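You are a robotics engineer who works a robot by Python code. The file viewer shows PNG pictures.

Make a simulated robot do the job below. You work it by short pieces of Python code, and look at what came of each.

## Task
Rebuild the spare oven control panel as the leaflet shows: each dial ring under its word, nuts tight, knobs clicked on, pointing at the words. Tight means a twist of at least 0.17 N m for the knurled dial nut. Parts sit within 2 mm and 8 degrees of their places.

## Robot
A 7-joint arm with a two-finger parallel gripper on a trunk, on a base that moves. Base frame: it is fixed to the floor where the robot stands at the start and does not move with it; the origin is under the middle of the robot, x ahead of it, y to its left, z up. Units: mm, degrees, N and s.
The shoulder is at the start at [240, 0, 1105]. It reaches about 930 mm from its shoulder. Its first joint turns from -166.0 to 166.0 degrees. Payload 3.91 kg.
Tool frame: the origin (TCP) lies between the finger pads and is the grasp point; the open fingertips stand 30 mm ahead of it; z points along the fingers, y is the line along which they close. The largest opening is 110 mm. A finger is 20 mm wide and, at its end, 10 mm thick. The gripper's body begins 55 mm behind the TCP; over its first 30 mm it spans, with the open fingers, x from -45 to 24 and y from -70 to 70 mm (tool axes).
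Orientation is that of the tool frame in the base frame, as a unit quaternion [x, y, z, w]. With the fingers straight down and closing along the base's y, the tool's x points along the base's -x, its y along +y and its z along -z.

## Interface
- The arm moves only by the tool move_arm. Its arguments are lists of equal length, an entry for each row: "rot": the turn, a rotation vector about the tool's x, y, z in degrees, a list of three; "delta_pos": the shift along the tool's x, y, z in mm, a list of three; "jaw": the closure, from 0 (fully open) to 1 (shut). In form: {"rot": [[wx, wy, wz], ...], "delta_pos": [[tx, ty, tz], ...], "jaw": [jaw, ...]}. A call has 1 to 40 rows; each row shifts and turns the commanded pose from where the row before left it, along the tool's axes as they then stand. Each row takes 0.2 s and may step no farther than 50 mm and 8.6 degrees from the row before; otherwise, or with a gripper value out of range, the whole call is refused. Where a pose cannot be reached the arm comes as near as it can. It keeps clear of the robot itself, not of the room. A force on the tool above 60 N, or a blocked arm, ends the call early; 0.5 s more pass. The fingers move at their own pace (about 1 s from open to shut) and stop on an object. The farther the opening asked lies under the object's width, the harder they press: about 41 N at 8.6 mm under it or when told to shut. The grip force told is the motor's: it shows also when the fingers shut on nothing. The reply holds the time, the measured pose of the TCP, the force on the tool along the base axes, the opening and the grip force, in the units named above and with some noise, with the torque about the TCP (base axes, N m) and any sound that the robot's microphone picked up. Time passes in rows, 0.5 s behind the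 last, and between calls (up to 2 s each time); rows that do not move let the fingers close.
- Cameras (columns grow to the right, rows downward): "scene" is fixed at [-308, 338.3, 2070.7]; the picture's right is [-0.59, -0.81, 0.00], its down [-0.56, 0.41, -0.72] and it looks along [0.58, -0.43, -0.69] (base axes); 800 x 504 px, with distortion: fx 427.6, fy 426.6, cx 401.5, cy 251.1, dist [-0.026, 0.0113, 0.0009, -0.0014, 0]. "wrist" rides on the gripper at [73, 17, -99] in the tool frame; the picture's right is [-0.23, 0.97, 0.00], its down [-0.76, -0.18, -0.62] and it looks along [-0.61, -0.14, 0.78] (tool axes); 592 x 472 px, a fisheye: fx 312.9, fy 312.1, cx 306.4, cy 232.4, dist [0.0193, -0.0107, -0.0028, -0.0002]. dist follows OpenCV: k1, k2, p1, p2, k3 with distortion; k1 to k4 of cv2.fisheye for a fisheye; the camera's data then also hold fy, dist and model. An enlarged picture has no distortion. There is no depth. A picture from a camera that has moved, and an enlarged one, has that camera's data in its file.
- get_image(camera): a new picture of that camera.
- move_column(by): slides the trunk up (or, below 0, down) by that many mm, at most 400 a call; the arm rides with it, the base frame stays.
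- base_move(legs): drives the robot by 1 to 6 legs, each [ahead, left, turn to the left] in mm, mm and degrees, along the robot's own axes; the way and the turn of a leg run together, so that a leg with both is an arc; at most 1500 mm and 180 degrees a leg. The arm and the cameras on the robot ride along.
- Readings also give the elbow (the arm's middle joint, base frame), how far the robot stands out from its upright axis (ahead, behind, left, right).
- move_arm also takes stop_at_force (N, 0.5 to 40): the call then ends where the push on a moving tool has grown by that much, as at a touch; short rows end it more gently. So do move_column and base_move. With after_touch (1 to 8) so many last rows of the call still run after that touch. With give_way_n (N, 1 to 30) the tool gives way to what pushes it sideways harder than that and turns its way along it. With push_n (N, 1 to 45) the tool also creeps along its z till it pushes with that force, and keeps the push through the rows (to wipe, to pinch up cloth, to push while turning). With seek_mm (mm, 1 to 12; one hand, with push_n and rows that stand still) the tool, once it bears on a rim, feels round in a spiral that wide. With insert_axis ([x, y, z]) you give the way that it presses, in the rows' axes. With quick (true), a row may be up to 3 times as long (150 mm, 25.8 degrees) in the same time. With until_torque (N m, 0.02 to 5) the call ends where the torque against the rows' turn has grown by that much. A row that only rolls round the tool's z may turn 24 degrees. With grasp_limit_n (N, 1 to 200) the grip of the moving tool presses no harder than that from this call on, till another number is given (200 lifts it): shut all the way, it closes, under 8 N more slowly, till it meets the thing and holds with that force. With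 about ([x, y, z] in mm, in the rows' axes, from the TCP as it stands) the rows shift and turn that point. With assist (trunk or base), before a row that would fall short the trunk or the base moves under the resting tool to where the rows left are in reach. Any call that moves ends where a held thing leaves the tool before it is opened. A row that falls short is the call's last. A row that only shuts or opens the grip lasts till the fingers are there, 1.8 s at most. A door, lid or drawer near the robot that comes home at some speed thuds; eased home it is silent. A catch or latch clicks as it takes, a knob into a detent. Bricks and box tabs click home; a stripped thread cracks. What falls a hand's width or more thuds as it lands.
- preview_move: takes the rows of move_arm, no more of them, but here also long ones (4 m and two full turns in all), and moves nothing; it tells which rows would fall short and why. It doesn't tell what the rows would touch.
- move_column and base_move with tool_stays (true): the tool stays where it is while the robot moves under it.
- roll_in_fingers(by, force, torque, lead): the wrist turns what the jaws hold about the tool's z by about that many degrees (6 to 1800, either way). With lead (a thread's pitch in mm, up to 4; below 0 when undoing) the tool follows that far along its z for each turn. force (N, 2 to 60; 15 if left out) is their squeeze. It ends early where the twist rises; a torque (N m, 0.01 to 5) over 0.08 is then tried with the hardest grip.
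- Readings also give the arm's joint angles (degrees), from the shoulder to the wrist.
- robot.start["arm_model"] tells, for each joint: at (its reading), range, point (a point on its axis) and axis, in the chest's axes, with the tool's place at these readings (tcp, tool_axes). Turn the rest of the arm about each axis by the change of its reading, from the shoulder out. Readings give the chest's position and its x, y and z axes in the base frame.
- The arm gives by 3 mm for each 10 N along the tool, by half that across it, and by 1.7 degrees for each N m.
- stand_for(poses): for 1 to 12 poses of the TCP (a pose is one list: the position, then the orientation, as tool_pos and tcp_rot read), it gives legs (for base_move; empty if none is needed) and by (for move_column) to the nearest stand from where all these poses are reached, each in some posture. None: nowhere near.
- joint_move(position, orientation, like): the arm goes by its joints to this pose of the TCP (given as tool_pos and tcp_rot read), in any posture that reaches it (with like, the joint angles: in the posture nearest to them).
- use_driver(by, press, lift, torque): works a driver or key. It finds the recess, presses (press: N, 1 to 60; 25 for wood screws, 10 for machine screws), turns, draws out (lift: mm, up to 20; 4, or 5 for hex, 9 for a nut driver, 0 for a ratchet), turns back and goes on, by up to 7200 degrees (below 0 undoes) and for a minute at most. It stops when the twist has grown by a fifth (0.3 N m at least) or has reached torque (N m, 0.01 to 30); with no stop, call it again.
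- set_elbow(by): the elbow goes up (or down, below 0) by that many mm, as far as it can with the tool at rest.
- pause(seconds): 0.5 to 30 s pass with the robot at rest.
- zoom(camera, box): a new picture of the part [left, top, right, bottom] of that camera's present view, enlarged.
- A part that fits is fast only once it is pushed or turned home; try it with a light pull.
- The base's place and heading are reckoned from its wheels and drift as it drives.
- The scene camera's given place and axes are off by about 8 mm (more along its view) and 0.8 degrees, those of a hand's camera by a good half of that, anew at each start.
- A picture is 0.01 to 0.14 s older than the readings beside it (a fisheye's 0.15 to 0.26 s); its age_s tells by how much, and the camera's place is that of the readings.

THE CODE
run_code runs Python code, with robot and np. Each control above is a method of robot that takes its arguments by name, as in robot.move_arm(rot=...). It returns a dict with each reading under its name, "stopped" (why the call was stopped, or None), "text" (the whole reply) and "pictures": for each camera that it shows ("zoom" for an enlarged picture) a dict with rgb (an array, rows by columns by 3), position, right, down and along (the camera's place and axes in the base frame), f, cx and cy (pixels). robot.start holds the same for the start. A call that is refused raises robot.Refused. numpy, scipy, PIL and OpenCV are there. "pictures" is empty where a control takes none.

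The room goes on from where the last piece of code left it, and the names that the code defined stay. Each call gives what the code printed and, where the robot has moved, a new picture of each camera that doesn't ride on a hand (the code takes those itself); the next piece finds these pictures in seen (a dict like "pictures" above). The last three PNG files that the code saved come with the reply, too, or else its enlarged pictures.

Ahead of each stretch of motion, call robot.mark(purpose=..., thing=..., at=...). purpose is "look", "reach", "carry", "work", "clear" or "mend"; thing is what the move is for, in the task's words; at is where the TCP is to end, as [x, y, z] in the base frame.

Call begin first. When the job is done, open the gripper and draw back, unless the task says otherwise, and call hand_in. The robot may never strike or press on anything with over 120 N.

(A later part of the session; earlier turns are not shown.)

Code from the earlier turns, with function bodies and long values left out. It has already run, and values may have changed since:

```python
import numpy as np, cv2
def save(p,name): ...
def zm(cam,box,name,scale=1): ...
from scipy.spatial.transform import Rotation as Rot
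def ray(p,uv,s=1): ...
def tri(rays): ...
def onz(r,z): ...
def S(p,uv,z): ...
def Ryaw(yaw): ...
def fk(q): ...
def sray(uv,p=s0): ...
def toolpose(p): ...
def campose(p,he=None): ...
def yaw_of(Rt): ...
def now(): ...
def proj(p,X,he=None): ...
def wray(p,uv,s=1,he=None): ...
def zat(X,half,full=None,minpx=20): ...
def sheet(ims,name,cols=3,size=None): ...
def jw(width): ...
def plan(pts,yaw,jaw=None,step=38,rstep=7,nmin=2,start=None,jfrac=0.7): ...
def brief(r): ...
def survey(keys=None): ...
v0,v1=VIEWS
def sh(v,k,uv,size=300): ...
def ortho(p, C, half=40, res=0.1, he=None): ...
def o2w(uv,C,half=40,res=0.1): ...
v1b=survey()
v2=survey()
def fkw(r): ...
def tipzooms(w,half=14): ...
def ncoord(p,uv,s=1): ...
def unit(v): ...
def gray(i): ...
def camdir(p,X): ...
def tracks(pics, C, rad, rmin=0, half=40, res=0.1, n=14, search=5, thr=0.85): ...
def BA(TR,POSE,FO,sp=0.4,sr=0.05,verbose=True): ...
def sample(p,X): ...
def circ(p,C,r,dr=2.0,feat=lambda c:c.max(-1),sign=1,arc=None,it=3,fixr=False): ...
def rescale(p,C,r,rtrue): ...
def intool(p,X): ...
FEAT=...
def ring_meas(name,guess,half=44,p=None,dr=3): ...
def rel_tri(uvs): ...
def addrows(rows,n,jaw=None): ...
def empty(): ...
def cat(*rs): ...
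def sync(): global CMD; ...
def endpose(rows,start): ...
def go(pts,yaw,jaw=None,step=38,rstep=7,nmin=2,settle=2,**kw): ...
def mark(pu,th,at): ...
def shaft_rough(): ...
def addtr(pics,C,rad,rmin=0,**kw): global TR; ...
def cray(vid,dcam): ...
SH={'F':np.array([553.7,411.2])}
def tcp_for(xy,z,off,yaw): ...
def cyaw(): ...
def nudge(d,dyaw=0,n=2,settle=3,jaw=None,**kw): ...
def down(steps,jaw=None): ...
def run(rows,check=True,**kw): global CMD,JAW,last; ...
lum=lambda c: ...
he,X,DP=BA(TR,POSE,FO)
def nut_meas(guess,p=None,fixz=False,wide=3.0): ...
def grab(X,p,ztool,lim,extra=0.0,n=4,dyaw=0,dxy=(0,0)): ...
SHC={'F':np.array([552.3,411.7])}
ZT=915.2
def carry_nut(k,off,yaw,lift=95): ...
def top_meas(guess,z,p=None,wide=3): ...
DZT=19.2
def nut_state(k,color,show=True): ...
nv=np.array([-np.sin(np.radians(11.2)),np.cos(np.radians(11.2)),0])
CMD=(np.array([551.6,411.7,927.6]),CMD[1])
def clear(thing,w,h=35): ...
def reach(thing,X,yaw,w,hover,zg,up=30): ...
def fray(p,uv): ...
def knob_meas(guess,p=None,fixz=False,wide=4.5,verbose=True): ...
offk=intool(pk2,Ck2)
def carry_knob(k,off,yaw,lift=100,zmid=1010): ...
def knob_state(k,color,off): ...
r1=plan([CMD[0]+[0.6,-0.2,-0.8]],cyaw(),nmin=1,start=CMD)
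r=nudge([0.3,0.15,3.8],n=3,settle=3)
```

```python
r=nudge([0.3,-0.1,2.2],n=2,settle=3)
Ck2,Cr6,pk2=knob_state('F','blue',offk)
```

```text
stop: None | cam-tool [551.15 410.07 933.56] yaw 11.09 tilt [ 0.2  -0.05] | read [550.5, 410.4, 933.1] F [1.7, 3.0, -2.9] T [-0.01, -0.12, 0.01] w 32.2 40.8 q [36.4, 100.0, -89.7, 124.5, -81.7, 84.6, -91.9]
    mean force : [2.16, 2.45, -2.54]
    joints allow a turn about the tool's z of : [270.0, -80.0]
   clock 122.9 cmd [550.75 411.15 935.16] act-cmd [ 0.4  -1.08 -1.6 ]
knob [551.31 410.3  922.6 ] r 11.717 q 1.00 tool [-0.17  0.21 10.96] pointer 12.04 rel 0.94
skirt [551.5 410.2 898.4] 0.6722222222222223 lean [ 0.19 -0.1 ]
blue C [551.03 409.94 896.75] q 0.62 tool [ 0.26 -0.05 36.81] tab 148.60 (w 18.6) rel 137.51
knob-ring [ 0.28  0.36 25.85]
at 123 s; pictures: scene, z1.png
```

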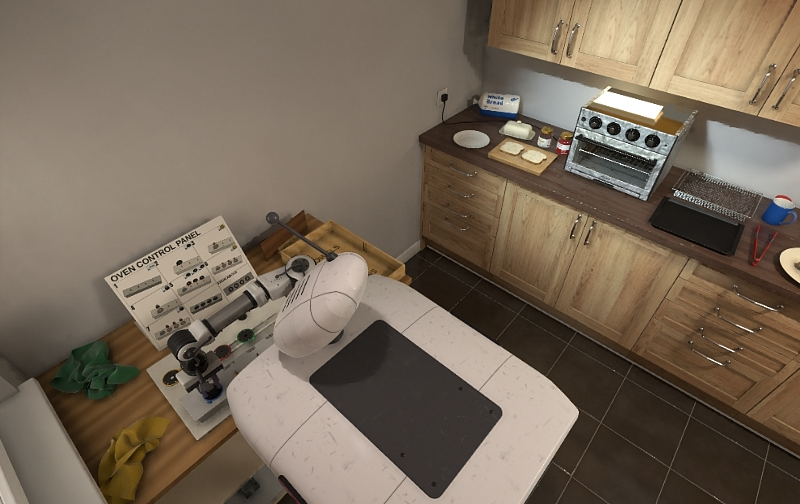

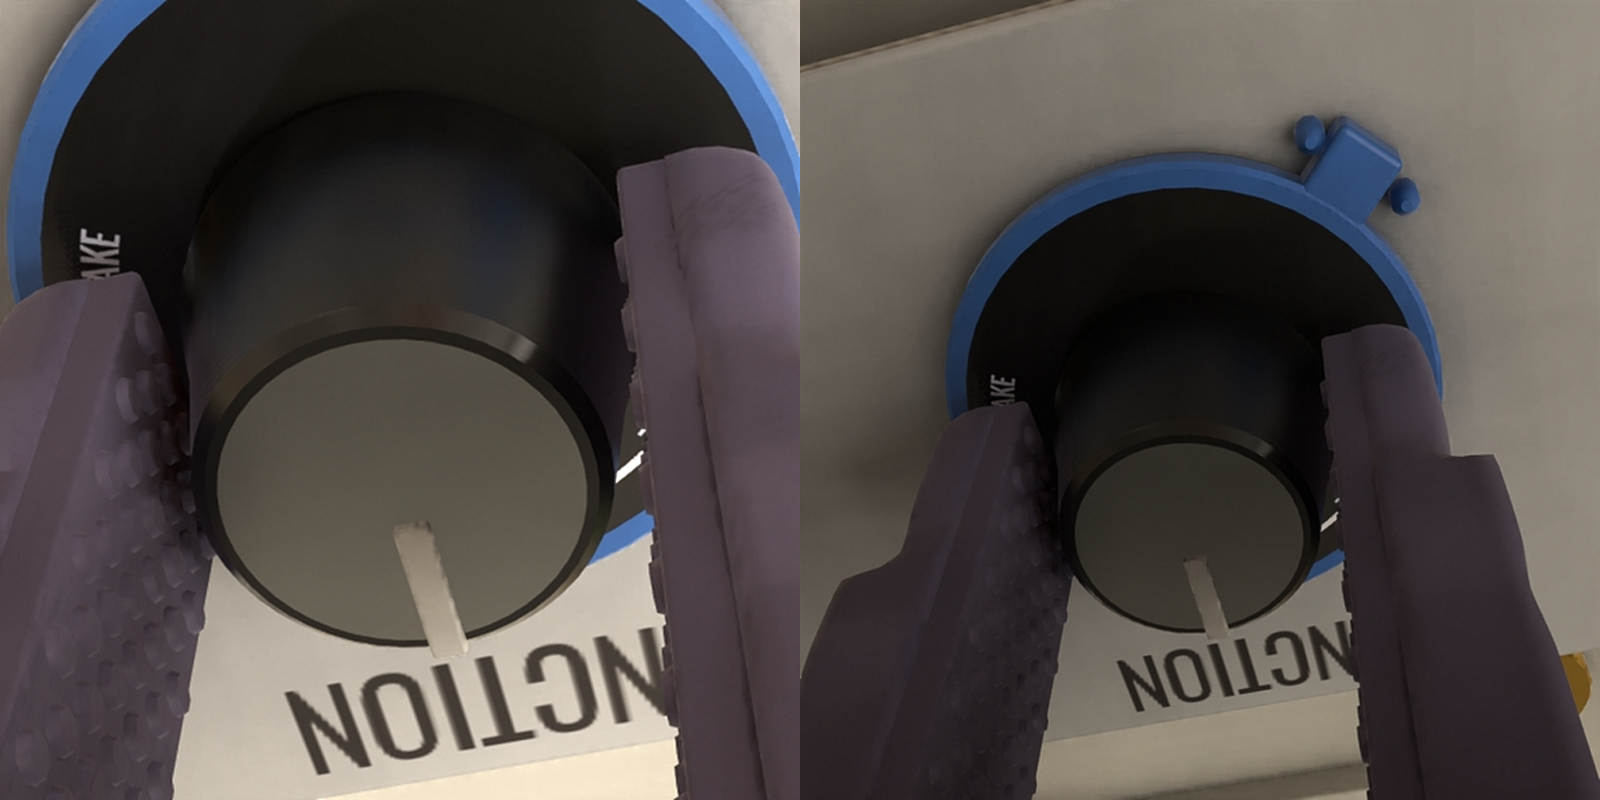

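```python
Cred,tred,_=ring_meas('red',[695,338,864.5],p=v1b['red']); _=ring_meas('red',[695,338,864.5],p=v2['red'])
RING={'red':np.array([696,339,864.5]),'green':np.array([714,251,864.5]),'yellow':np.array([706,502.6,855.8])}
clear('knob',52,32)
pF=zat(np.r_[SH['F'],905],50); save(pF,'z0.png')
r=reach('red TEMP dial ring',RING['red'],tred-180,76,38,26)
Cr,tab,pr=ring_meas('red',RING['red'],dr=4); save(pr,'z1.png')
```

```text
red C [698.51 337.71 864.97] q 0.93 tool [-77.91 184.84 164.48] tab 139.60 (w 18.2) rel 136.77
red C [696.89 339.15 863.84] q 0.71 tool [ 48.22 175.56  79.08] tab 139.20 (w 18.0) rel 147.08
stop: None | cam-tool [551.91 409.78 966.91] yaw 11.09 tilt [ 0.23 -0.05] | read [551.6, 410.3, 967.2] F [-0.3, -0.3, 0.1] T [-0.01, -0.03, -0.01] w 52.2 0.0 q [37.0, 102.2, -85.5, 123.7, -77.6, 87.0, -92.7]
    joints allow a turn about the tool's z of : [270.0, -80.0]
   clock 124.4 cmd [550.75 411.15 967.16] act-cmd [ 1.16 -1.37 -0.26]
stop: None | cam-tool [694.67 337.76 902.12] yaw -40.38 tilt [-0.01  0.06] | read [695.2, 337.8, 901.3] F [-0.2, -0.1, 0.7] T [0.03, 0.0, 0.02] w 76.3 0.0 q [43.9, 98.6, -96.2, 106.2, -83.3, 81.7, -66.8]
    mean force : [-0.03, 0.08, 0.22]
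    joints allow a turn about the tool's z of : [240.0, -100.0]
   clock 127.2 cmd [696.  339.  902.5] act-cmd [-1.33 -1.24 -0.38]
red C [697.   339.05 864.91] q 0.99 tool [-0.98  2.47 37.21] tab 135.75 (w 13.7) rel 176.13
at 127 s; pictures: scene, z0.png, z1.png
```

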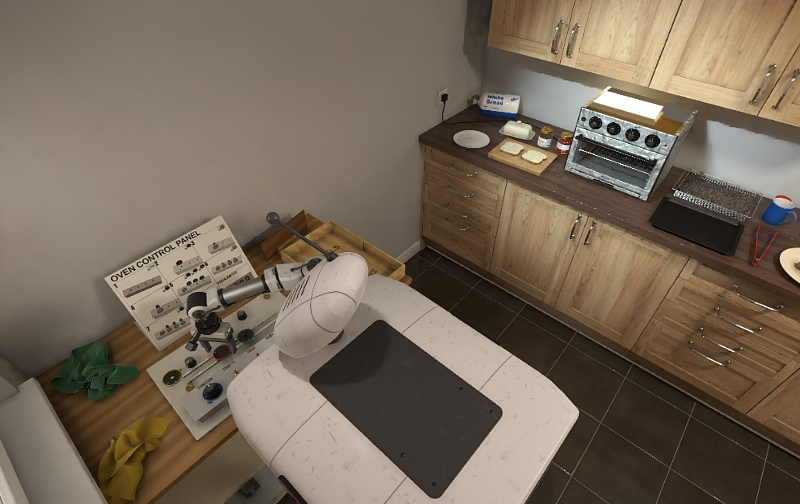

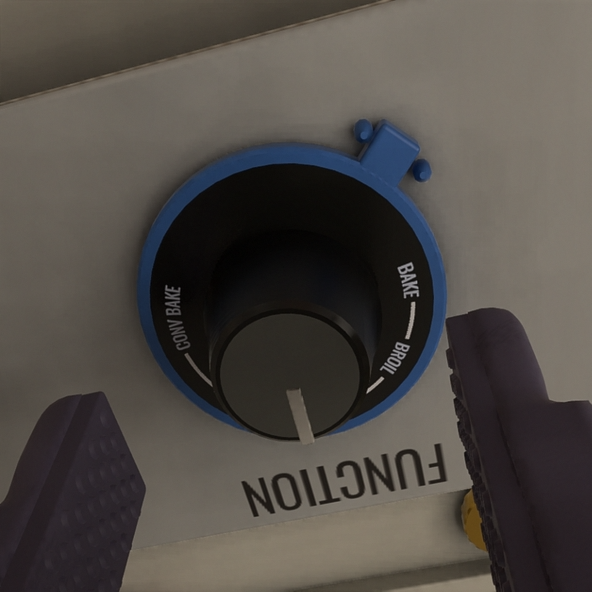

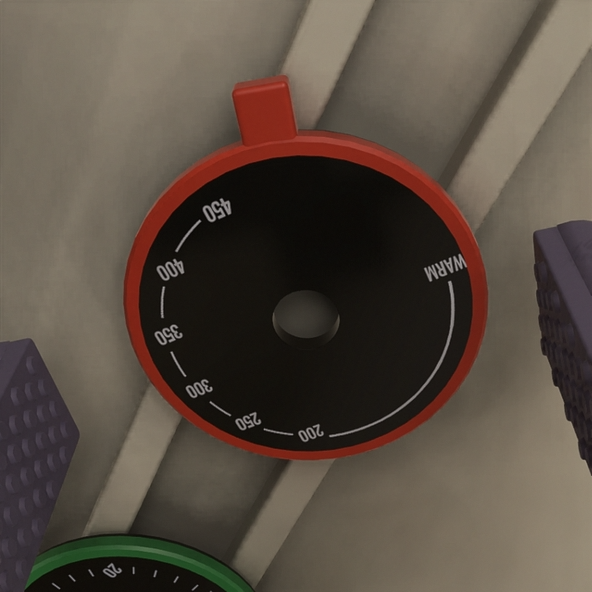

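```python
def grab2(meas,X,p,ztool,lim,extra=0.5,n=4,dyaw=0,tol=0.5):
    d=CMD[1]@(intool(p,X)-[0,0,ztool-extra])
    Rb=Rot.from_euler('z',dyaw,degrees=True)*Rot.from_matrix(CMD[1])
    run(addrows(plan([CMD[0]+[d[0],d[1],d[2]*0.4],CMD[0]+d],Rb,nmin=n,start=CMD),2))
    t,R,_=now(); out=meas(t+R@[0,0,ztool]); e=intool(out[-1],out[0])-[0,0,ztool]
    assert np.abs(e).max()<4.5,e
    rows=empty()
    if e[2]>tol or e[2]<-1.0 or abs(e[0])>1.0:
        rows=addrows(plan([CMD[0]+CMD[1]@e],Rb,nmin=1,start=CMD),1)
    run(addrows(rows,1,1.0),grasp_limit_n=lim)
    t,R,_=now(); return meas(t+R@[0,0,ztool])
Cr,tab,pr=grab2(lambda g:ring_meas('red',g),Cr,pr,25.8,20,dyaw=-3.4); save(pr,'z1.png')
```

```text
stop: None | cam-tool [699.12 338.33 889.58] yaw -43.87 tilt [-0.07  0.16] | read [699.4, 339.1, 889.5] F [-0.9, -0.2, 0.7] T [0.02, -0.01, -0.03] w 76.3 0.0 q [43.4, 97.8, -97.4, 105.4, -84.3, 80.7, -63.7]
    mean force : [0.35, -0.1, -0.09]
    joints allow a turn about the tool's z of : [240.0, -110.0]
   clock 128.5 cmd [698.34 340.25 890.59] act-cmd [ 0.78 -1.92 -1.01]
red C [698.05 338.49 864.54] q 0.97 tool [ 0.81 -0.65 25.04] tab 135.35 (w 13.7) rel 179.22
stop: None | cam-tool [698.44 338.75 889.75] yaw -45.79 tilt [ 0.01 -0.21] | read [698.3, 338.4, 890.4] F [-2.5, -1.3, 1.2] T [-0.02, 0.08, -0.97] w 58.2 16.8 q [43.2, 98.0, -97.6, 105.5, -84.4, 80.8, -61.4]
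    mean force : [-0.86, -0.2, 0.0]
    joints allow a turn about the tool's z of : [240.0, -110.0]
   clock 130.2 cmd [698.34 340.25 890.59] act-cmd [ 0.09 -1.5  -0.84]
red C [698.22 339.16 865.22] q 0.99 tool [ 0.51  0.18 24.53] tab 134.65 (w 13.7) rel 180.44
at 130 s; pictures: scene, z1.png
```

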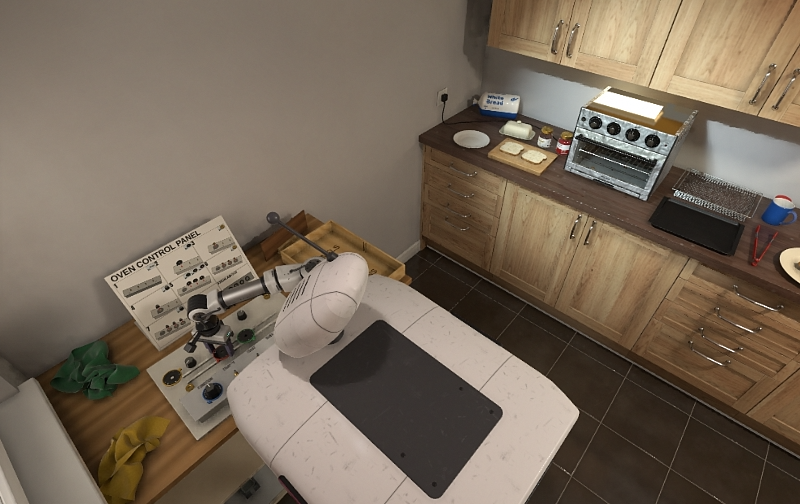

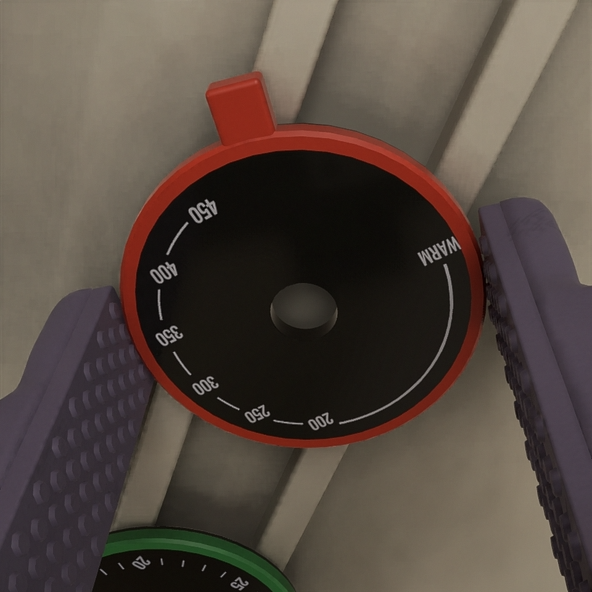

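```python
mark('mend','red TEMP dial ring',CMD[0]+[0,0,1.6])
r=run(addrows(cat(addrows(empty(),1,jw(66)),plan([CMD[0]+[-0.4,0,1.6]],cyaw(),jw(66),nmin=1,start=CMD)),3))
Cr,tab,pr=ring_meas('red',Cr)
e=intool(pr,Cr)
if 25.9<e[2]<27.0:
    run(addrows(empty(),1,1.0),grasp_limit_n=20); Cr,tab,pr=ring_meas('red',Cr)
save(pr,'z1.png')
```

```text
stop: None | cam-tool [697.67 339.64 892.12] yaw -43.83 tilt [ 0.05 -0.26] | read [697.1, 338.9, 891.8] F [-0.5, -0.2, 0.2] T [0.0, -0.03, -0.02] w 66.7 0.1 q [43.2, 98.1, -97.4, 105.5, -84.2, 81.0, -63.4]
    mean force : [-0.53, 0.46, 0.33]
    joints allow a turn about the tool's z of : [240.0, -110.0]
   clock 131.8 cmd [697.94 340.25 892.19] act-cmd [-0.27 -0.61 -0.07]
red C [697.36 339.52 865.12] q 0.98 tool [ 0.24 -0.23 27.  ] tab 135.45 (w 13.7) rel 179.28
stop: None | cam-tool [697.97 339.97 892.1 ] yaw -43.83 tilt [ 0.04 -0.24] | read [697.4, 339.2, 891.9] F [0.1, 0.8, -0.1] T [-0.01, -0.01, -0.02] w 56.4 19.3 q [43.1, 98.1, -97.4, 105.4, -84.2, 81.0, -63.5]
    mean force : [-0.17, -0.08, -0.13]
    joints allow a turn about the tool's z of : [240.0, -110.0]
   clock 133.0 cmd [697.94 340.25 892.19] act-cmd [ 0.03 -0.28 -0.09]
red C [697.7  340.23 865.11] q 0.99 tool [ 0.47  0.06 26.99] tab 135.85 (w 13.7) rel 179.68
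at 133 s; pictures: scene, z1.png
```

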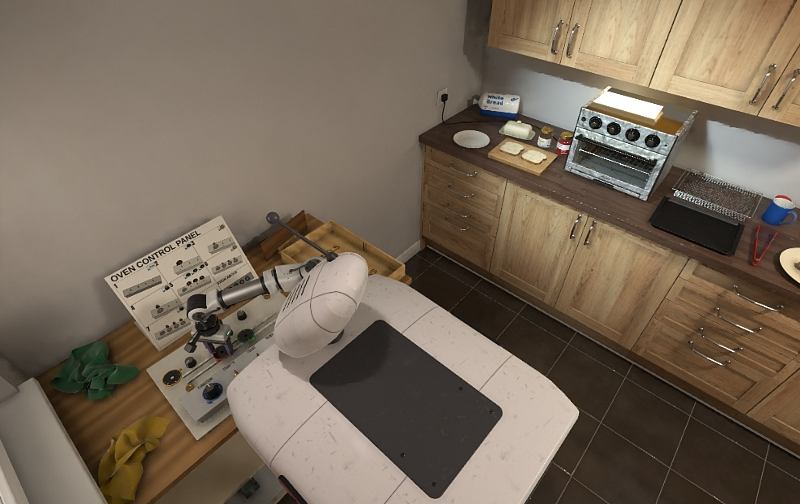

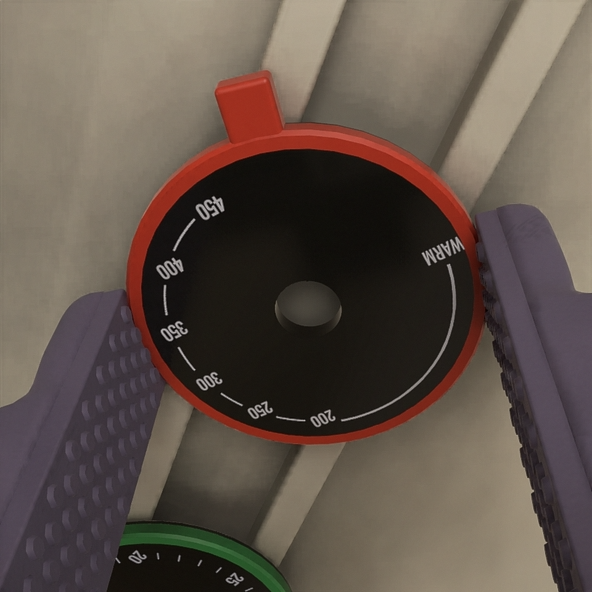

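```python
for i,k in enumerate('FTOM'):
    SH[k]=np.array([552.6,411.3])-82*i*nv[:2]; SHC[k]=np.array([551.2,411.4])-82*i*nv[:2]
for k,p in (('T',v1['tT']),('O',v1['sO']),('M',v1['sM'])):
    C,_=top_meas(SH[k]-DP[1][:2],915.6-DP[1][2],p=p,wide=2.5); print(k,C+DP[1][:3],SH[k])
TAB={'F':146.15,'T':176.15,'O':206.15,'M':236.15}
def carry_ring(k,color,thing,off,rel,lift=95):
    yaw=(TAB[k]-rel+180)%360-180
    a=tcp_for(SHC[k],ZT+44,off,yaw); b=tcp_for(SHC[k],ZT+off[2]-1.0,off,yaw); c=CMD[0]
    mark('carry',thing,b-[0,0,18])
    r1=plan([c+[0,0,lift],np.r_[(c[:2]+a[:2])/2,1005],a+[0,0,40],a],yaw,step=32,start=CMD); r2=plan([b],yaw,nmin=6,start=endpose(r1,CMD))
    return run(addrows(cat(r1,r2),3))
def pins_meas(k,color,S0):
    out=[]
    for s in (-1,1):
        a=np.radians(TAB[k]+s*10.4); g=np.r_[S0[:2]+34.3*np.array([np.cos(a),np.sin(a)]),S0[2]-21.6]
        p=zat(g,10); O=ortho(p,g,3.6,0.05).astype(float); f=FEAT[color](O)/(O.sum(-1)+30); f=cv2.GaussianBlur(f,(0,0),1.5)
        m=(f>(np.percentile(f,97)+np.percentile(f,20))/2).astype(np.uint8); n,lab,st,ce=cv2.connectedComponentsWithStats(m)
        j=1+np.argmin(np.linalg.norm(ce[1:]-71.5,axis=1)+1000*(st[1:,4]<800)); out.append((o2w(ce[j],g,3.6,0.05)-g,st[j,4]*0.0025))
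    return out
def ring_state(k,color,off):
    t,R,full=now(); Cr,tab,p2=ring_meas(color,t+R@off)
    Ct,ps=top_meas(Cr,ZT+0.3,wide=3.2); print('shaft-ring',Ct-Cr,'pins',pins_meas(k,color,Ct))
    sheet([p2,ortho(ps,np.r_[Cr[:2],Ct[2]],10,0.025)],'z1.png',2,800); return Cr,tab,Ct
off=intool(pr,Cr); rel=(tab-yaw_of(toolpose(pr)[1]))%360+0.35
```

```text
top [569.24 329.3  915.91] r 2.236 q 0.98 tool [ 51.49 182.73 113.22]
T [568.57 330.54 915.6 ] [568.53 330.86]
top [584.79 249.22 915.91] r 2.222 q 1.00 tool [ 39.92 101.98 113.4 ]
O [584.12 250.46 915.6 ] [584.45 250.42]
top [600.98 169.17 915.91] r 2.231 q 0.58 tool [ 27.7   21.23 113.59]
M [600.31 170.41 915.6 ] [600.38 169.99]
at 133 s; pictures: none, as the robot has not moved
```

```python
for i,k in enumerate('FTOM'):
    SH[k]=np.array([552.6,411.2])-81.9*i*nv[:2]; SHC[k]=np.array([551.2,411.4])-81.9*i*nv[:2]
r=carry_ring('T','red','red TEMP dial ring',off,rel)
Cr,tab,Ct=ring_state('T','red',off)
```

```text
stop: None | cam-tool [567.36 329.5  940.08] yaw -4.05 tilt [-0.03 -0.05] | read [567.4, 329.4, 941.1] F [0.1, 1.1, -0.4] T [0.04, 0.0, 0.01] w 56.4 18.7 q [51.0, 100.9, -87.9, 129.7, -80.3, 84.7, -85.9]
    mean force : [0.08, 0.06, -0.3]
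    joints allow a turn about the tool's z of : [260.0, -80.0]
   clock 136.5 cmd [567.57 330.96 941.19] act-cmd [-0.21 -1.47 -1.11]
red C [566.95 329.52 912.97] q 0.97 tool [ 0.4   0.01 27.11] tab 175.55 (w 14.1) rel 179.60
top [567.03 330.52 915.5 ] r 2.196 q 0.94 tool [ 0.39  1.02 24.58]
shaft-ring [0.08 1.   2.53] pins [(array([ 0.06, -0.08,  0.  ]), np.float64(8.395)), (array([1.58, 0.34, 0.  ]), np.float64(23.75))]
at 137 s; pictures: scene, z1.png
```

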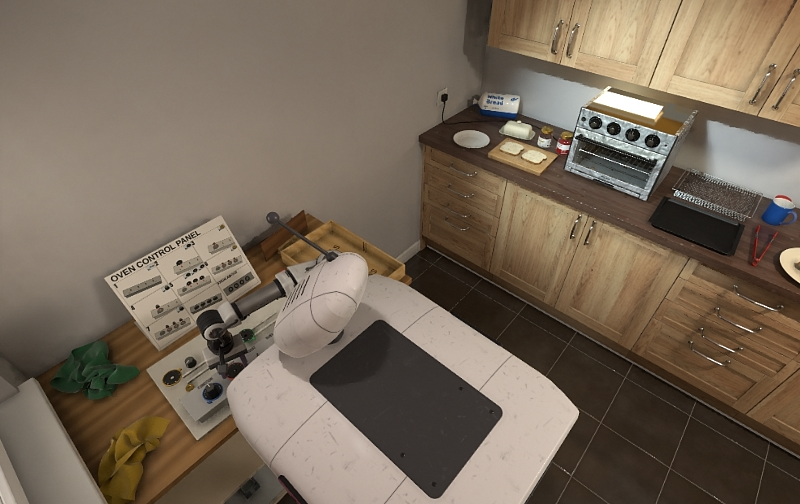

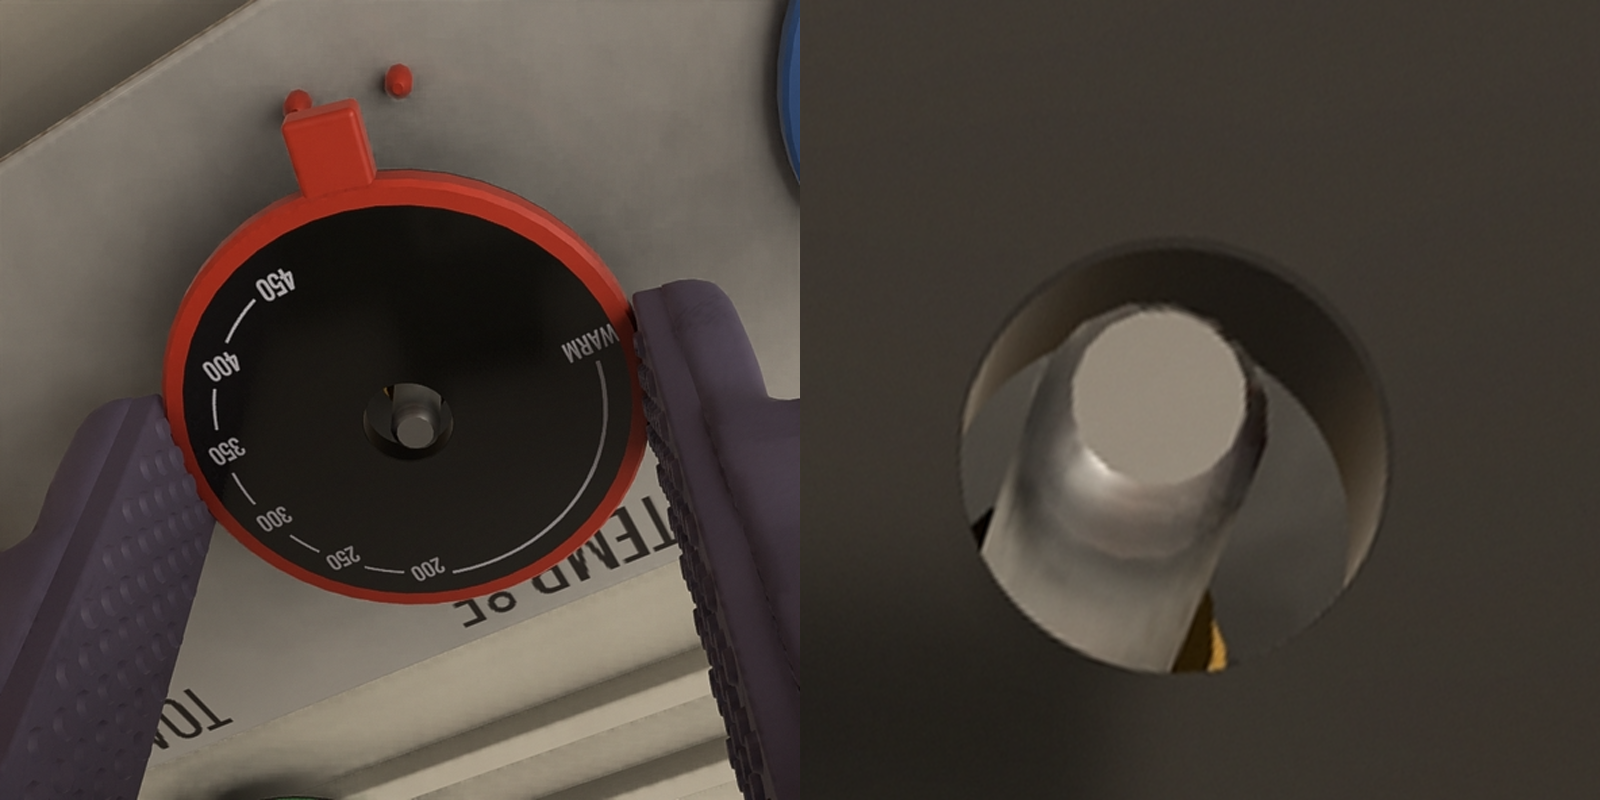

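```python
def seat_ring(k,color,Cr,tab,Ct,off,bias=0.35):
    d=Ct-Cr; todo=DZT-d[2]
    r1=plan([CMD[0]+[d[0],d[1],-2]],Rot.from_euler('z',TAB[k]-tab-bias,degrees=True)*Rot.from_matrix(CMD[1]),nmin=2,start=CMD)
    n=int((todo-2-1.5)/1.3)
    run(cat(r1,down([1.3]*n+[0.6]*9)),stop_at_force=3)
    t,R,full=now(); Cr,tab,p2=ring_meas(color,t+R@off); Ct,ps=top_meas(Cr,Cr[2]+DZT,p=zat(Cr+[0,0,10],15),wide=3); print('shaft-ring',Ct-Cr)
    sheet([p2,ps],'z1.png',2,800); return Cr,Ct
Cr,Ct=seat_ring('T','red',Cr,tab,Ct,off)
```

```text
stop: stopped in row 9: the force on the tool changed by as much as was asked; the commanded pose now lies on the row's line, as far along as the tool got | cam-tool [566.99 331.25 934.62] yaw -3.54 tilt [-0.01 -0.1 ] | read [566.6, 331.6, 933.1] F [0.7, 0.1, 0.3] T [-0.02, 0.01, 0.0] w 56.4 18.7 q [50.6, 100.5, -88.9, 129.7, -81.3, 84.2, -86.2]
    joints allow a turn about the tool's z of : [260.0, -80.0]
    stopped in row 9 : the force on the tool changed by as much as was asked; the commanded pose now lies on the row's line, as far along as the tool got
   clock 138.8 cmd [567.65 331.97 933.86] act-cmd [-0.67 -0.71  0.76]
red C [566.58 331.25 907.54] q 0.97 tool [ 0.41  0.02 27.08] tab 176.05 (w 14.1) rel 179.59
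top [564.38 332.36 926.74] r 2.218 q 0.65 tool [2.67 0.96 7.88]
shaft-ring [-2.2   1.11 19.2 ]
at 139 s; pictures: scene, z1.png
```

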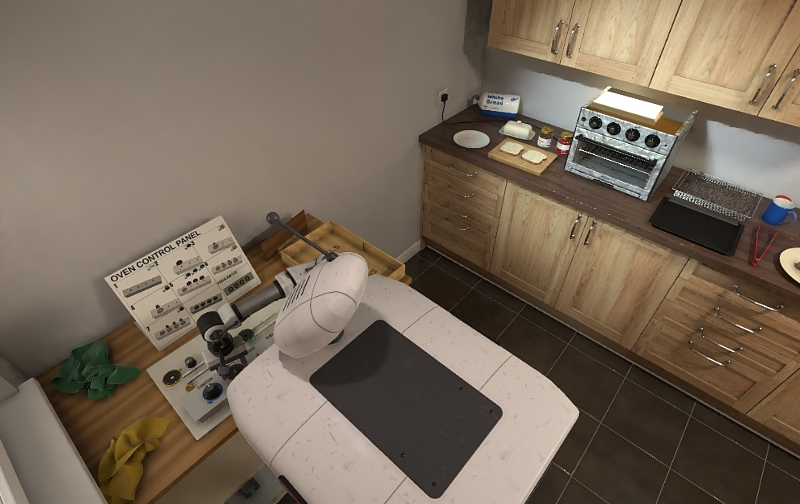

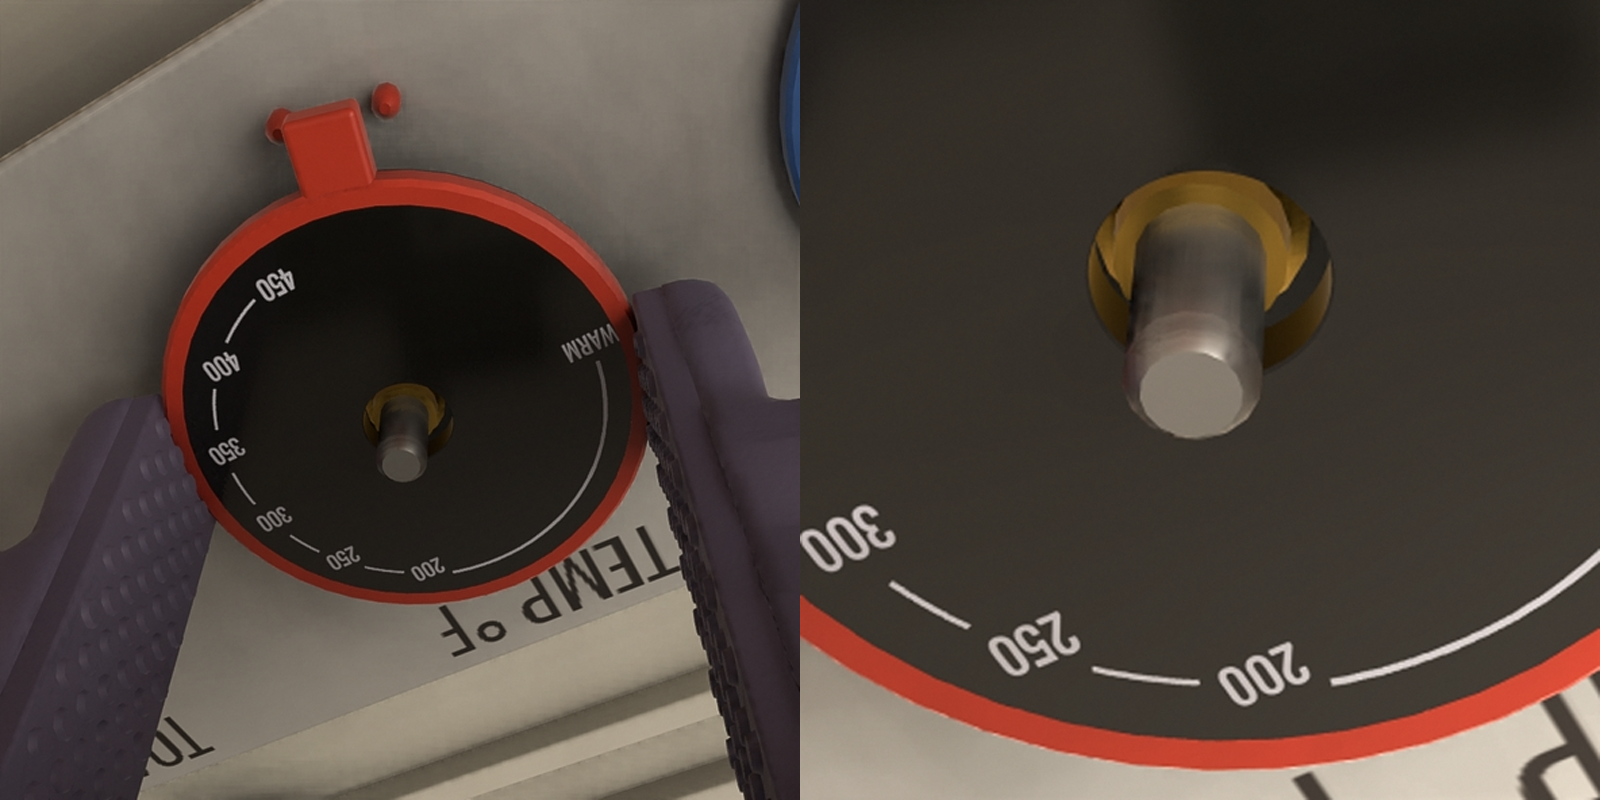

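```python
ps=zat(Cr+[0,0,4],12)
for dz in (7.5,8.3,9):
    Ct,_=top_meas(Cr,Cr[2]+dz,p=ps,wide=2); print(Ct-Cr,pins_meas('T','red',Ct)[0])
sheet([np.clip(ortho(ps,Cr-[0,0,3],10,0.025)*1.5,0,255).astype(np.uint8)],'z1.png')
```

```text
top [567.6  330.4  915.04] r 2.233 q 1.00 tool [-0.67 -0.78 19.58]
[ 1.03 -0.85  7.5 ] (array([-0.61,  0.1 ,  0.  ]), np.float64(8.825000000000001))
top [567.11 330.6  915.84] r 2.217 q 0.97 tool [-0.16 -0.61 18.78]
[ 0.53 -0.65  8.3 ] (array([-0.32,  0.01,  0.  ]), np.float64(8.74))
top [566.68 330.78 916.54] r 2.203 q 0.92 tool [ 0.28 -0.46 18.08]
[ 0.1  -0.47  9.  ] (array([-0.07, -0.07,  0.  ]), np.float64(8.5625))
at 139 s; pictures: z1.png
```

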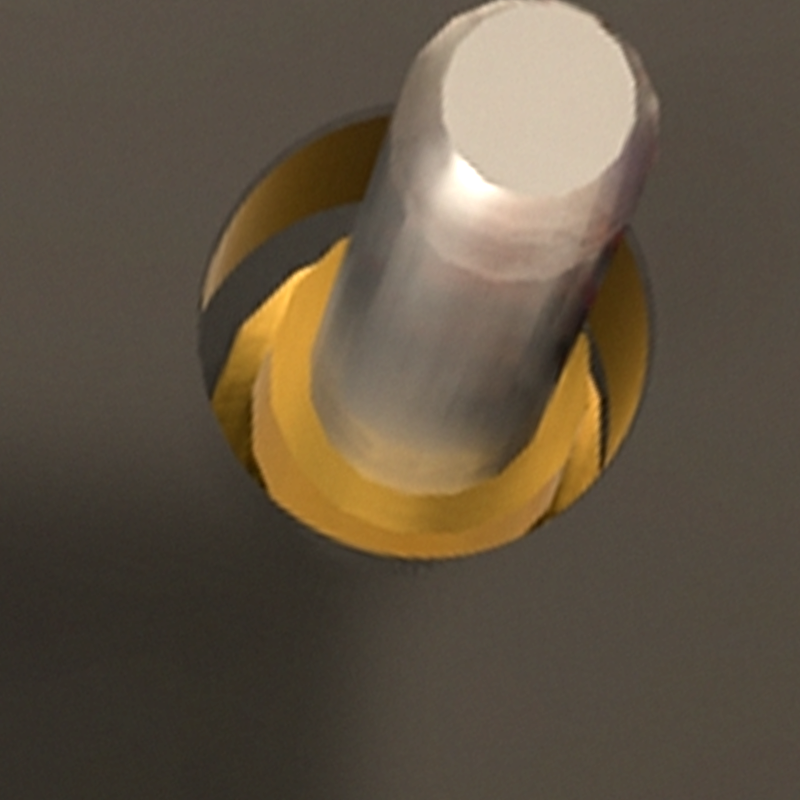

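```python
def seat_ring(k,color,d,off,dyaw=0,first=2):
    todo=DZT-d[2]
    r1=plan([CMD[0]+[d[0],d[1],-first]],Rot.from_euler('z',dyaw,degrees=True)*Rot.from_matrix(CMD[1]),nmin=2,start=CMD)
    n=int((todo-first-1.5)/1.2)
    run(cat(r1,down([1.2]*n+[0.6]*9)),stop_at_force=3)
    t,R,full=now(); Cr,tab,p2=ring_meas(color,t+R@off); zt=Cr[2]+DZT if Cr[2]<899 else ZT+0.7
    Ct,ps=top_meas(Cr,zt,p=zat(np.r_[Cr[:2],908],15),wide=3); print('shaft-ring',Ct-Cr)
    sheet([p2,ps],'z1.png',2,800); return Cr,Ct
Cr,Ct=seat_ring('T','red',[0.05,-0.5,9.1],off,first=0)
```

```text
stop: stopped in row 14: the force on the tool changed by as much as was asked; the commanded pose now lies on the row's line, as far along as the tool got | cam-tool [567.59 332.17 923.17] yaw -3.57 tilt [ 0.05 -0.01] | read [567.9, 330.7, 924.6] F [-0.6, -1.2, 0.1] T [-0.01, -0.02, 0.01] w 56.4 19.3 q [50.4, 99.8, -90.4, 129.8, -82.7, 83.5, -85.9]
    joints allow a turn about the tool's z of : [260.0, -80.0]
    stopped in row 14 : the force on the tool changed by as much as was asked; the commanded pose now lies on the row's line, as far along as the tool got
   clock 142.1 cmd [567.7  331.47 923.9 ] act-cmd [-0.12  0.71 -0.73]
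red C [567.2  332.23 896.11] q 0.98 tool [ 0.42  0.04 27.06] tab 174.15 (w 18.5) rel 177.72
top [567.28 331.62 915.31] r 2.211 q 0.85 tool [ 0.28 -0.57  7.86]
shaft-ring [ 0.08 -0.62 19.2 ]
at 142 s; pictures: scene, z1.png
```

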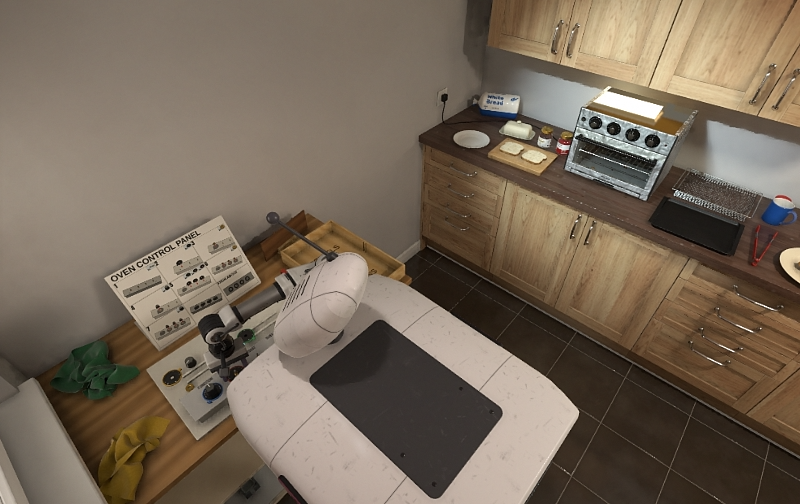

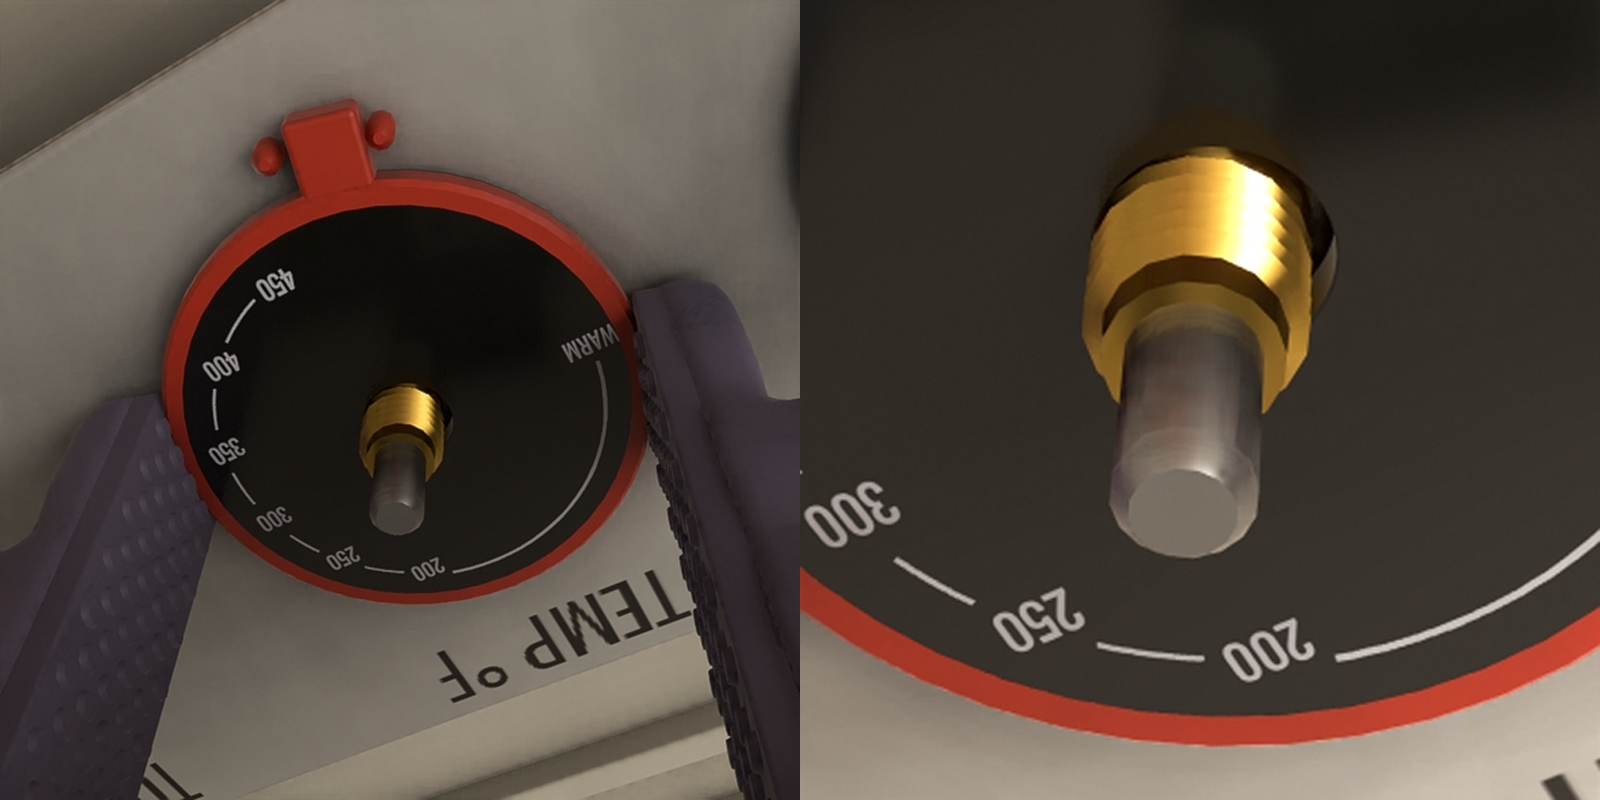

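```python
SHC['T']=np.array([567.3,330.8])
clear('red TEMP dial ring',68,40)
save(zat(np.r_[SH['T'],897],46),'z0.png')
r=reach('yellow TOAST dial ring',RING['yellow'],-68,72,45,26.4,up=35)
Cr,tab,pr=ring_meas('yellow',RING['yellow'],dr=4,half=55); sheet([pr,ortho(pr,Cr,60,0.15)],'z1.png',2,800)
```

```text
stop: None | cam-tool [567.5  332.76 965.62] yaw -3.59 tilt [ 0.06 -0.12] | read [567.7, 332.3, 964.4] F [-0.1, -0.1, 0.5] T [-0.02, -0.02, 0.01] w 68.3 0.1 q [50.8, 102.4, -84.8, 128.8, -77.1, 86.3, -86.9]
    joints allow a turn about the tool's z of : [260.0, -80.0]
   clock 143.4 cmd [567.7  331.47 963.9 ] act-cmd [-0.21  1.29  1.72]
stop: None | cam-tool [707.48 503.43 902.38] yaw -67.90 tilt [-0.14 -0.08] | read [706.9, 504.4, 901.3] F [1.3, 0.7, 0.2] T [-0.03, 0.04, -0.04] w 72.3 0.0 q [17.8, 99.6, -100.4, 85.2, -79.2, 80.7, -35.0]
    mean force : [-0.07, 0.15, -0.11]
    joints allow a turn about the tool's z of : [220.0, -130.0]
   clock 146.9 cmd [706.  502.6 900.8] act-cmd [1.48 0.83 1.58]
yellow C [706.26 503.12 857.74] q 0.99 tool [ 0.2  -1.12 44.65] tab 299.55 (w 13.7) rel 7.45
at 147 s; pictures: scene, z0.png, z1.png
```

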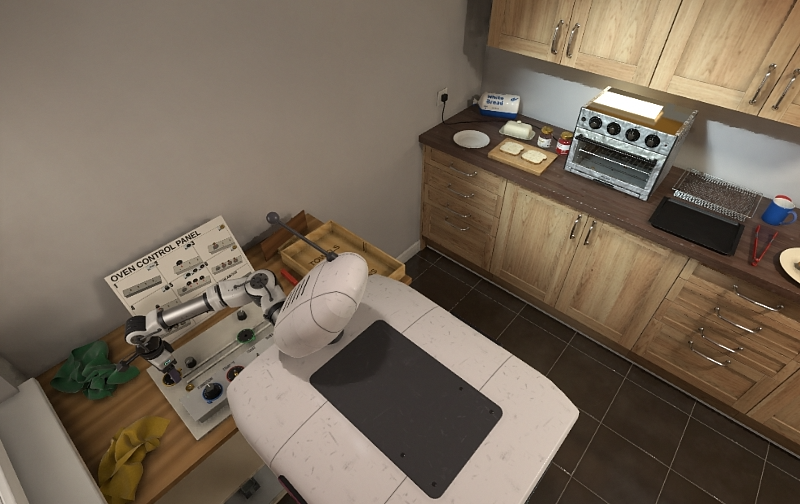

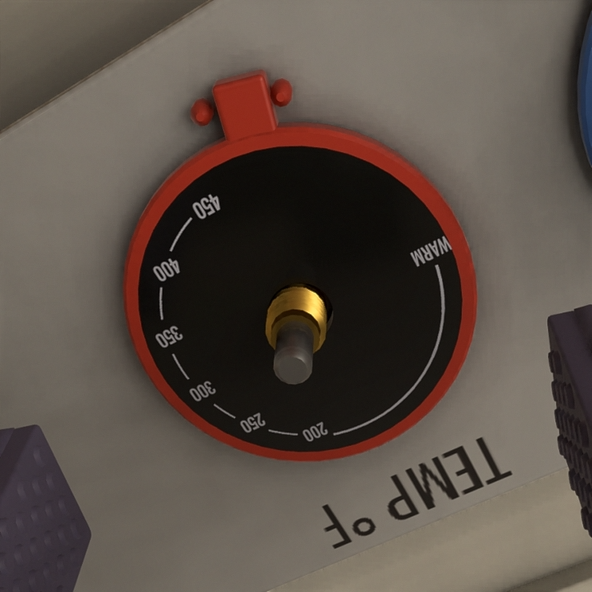

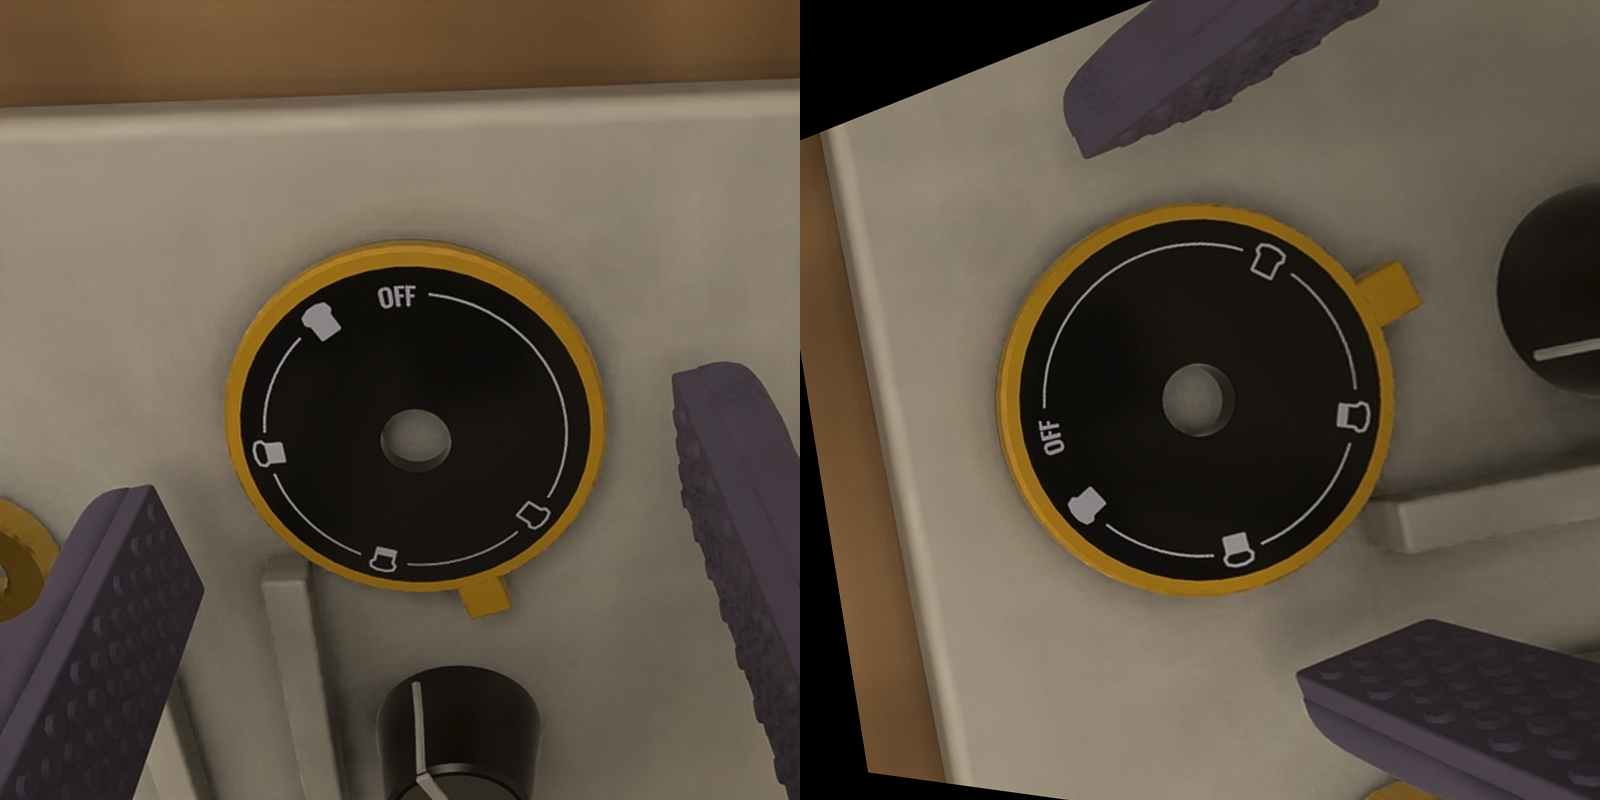

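```python
Cr,tab,pr=grab2(lambda g:ring_meas('yellow',g),Cr,pr,26.4,20,extra=0.3,n=5,tol=0.6); save(pr,'z1.png')
```

```text
stop: None | cam-tool [706.21 503.67 881.98] yaw -67.88 tilt [-0.07  0.  ] | read [704.6, 503.0, 882.3] F [-0.2, 0.2, 2.0] T [0.04, -0.12, 0.01] w 72.3 0.0 q [17.7, 98.3, -101.7, 85.6, -80.6, 79.2, -34.4]
    mean force : [0.3, 0.16, 1.45]
    joints allow a turn about the tool's z of : [210.0, -130.0]
   clock 148.4 cmd [704.89 502.37 882.25] act-cmd [ 1.32  1.31 -0.27]
yellow C [707.   503.77 856.23] q 0.99 tool [-0.22  0.81 25.75] tab 299.55 (w 13.7) rel 7.43
stop: None | cam-tool [704.62 504.02 882.79] yaw -67.98 tilt [0.07 0.1 ] | read [704.2, 502.9, 882.2] F [-0.3, -0.7, 3.1] T [-0.02, 0.05, -0.01] w 57.7 18.6 q [17.8, 98.3, -101.7, 85.9, -80.7, 79.1, -34.3]
    mean force : [-0.1, 0.06, 2.28]
    joints allow a turn about the tool's z of : [210.0, -130.0]
   clock 149.6 cmd [704.89 502.37 882.25] act-cmd [-0.26  1.65  0.54]
yellow C [704.65 503.9  857.14] q 0.99 tool [-0.15 -0.07 25.65] tab 299.30 (w 13.6) rel 7.28
at 150 s; pictures: scene, z1.png
```

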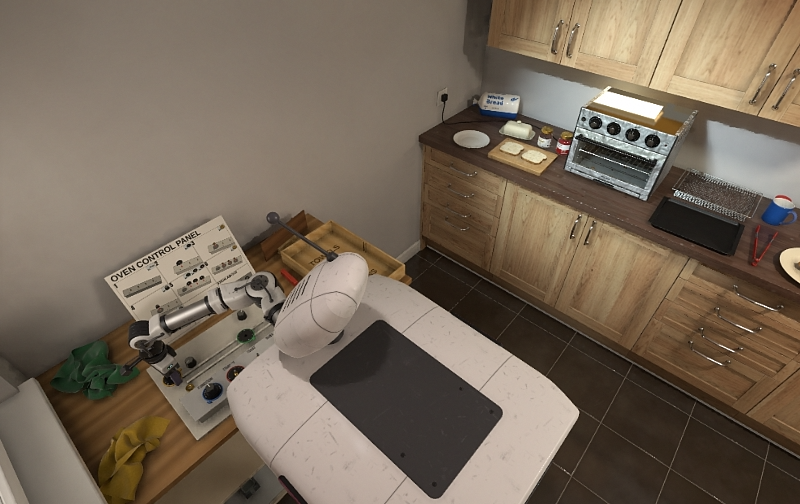

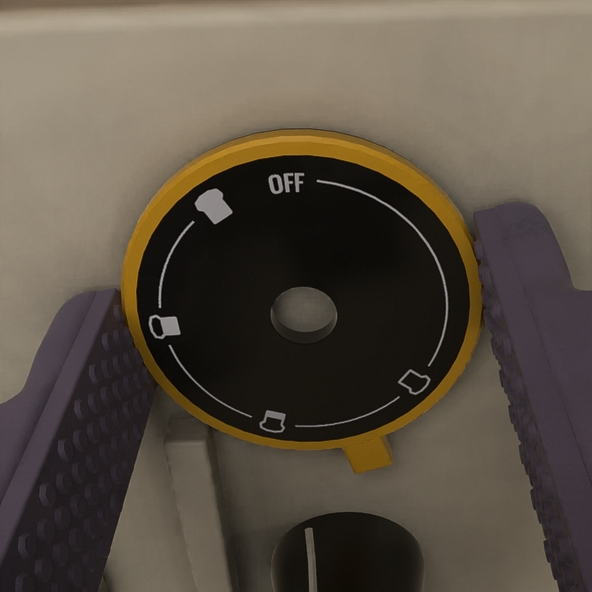

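```python
off=intool(pr,Cr); rel=7.0
r=carry_ring('O','yellow','yellow TOAST dial ring',off,rel,lift=110)
def ring_state(k,color,off,pins=True):
    t,R,full=now(); Cr,tab,p2=ring_meas(color,t+R@off)
    Ct,ps=top_meas(Cr,ZT+0.3,wide=3.2); print('shaft-ring',Ct-Cr)
    if pins: print('pins',pins_meas(k,color,Ct))
    sheet([p2,ortho(ps,np.r_[Cr[:2],Ct[2]],10,0.025)],'z1.png',2,800); save(full,'w.png'); return Cr,tab,Ct
Cr,tab,Ct=ring_state('O','yellow',off,False)
_=ring_meas('red',np.r_[SH['T'],896.5])
```

```text
stop: None | cam-tool [584.16 250.83 938.65] yaw -160.67 tilt [ 0.04 -0.03] | read [584.8, 252.2, 939.7] F [0.8, 0.1, 0.3] T [0.02, -0.02, 0.0] w 57.7 18.2 q [64.7, 108.4, -91.0, 131.7, -76.7, 77.2, 57.5]
    mean force : [0.21, 0.23, -0.04]
    joints allow a turn about the tool's z of : [120.0, -230.0]
   clock 154.7 cmd [583.18 250.71 939.85] act-cmd [ 0.99  0.12 -1.21]
yellow C [584.13 250.81 913.1 ] q 0.97 tool [-0.05 -0.02 25.55] tab 191.10 (w 66.8) rel 351.77
top [584.32 249.76 915.5 ] r 2.193 q 0.95 tool [-0.22  1.04 23.15]
shaft-ring [ 0.19 -1.05  2.4 ]
red C [567.5  330.82 896.09] q 0.93 tool [ 10.74 -81.03  42.5 ] tab 178.10 (w 15.0) rel 338.77
at 155 s; pictures: scene, z1.png, w.png
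```

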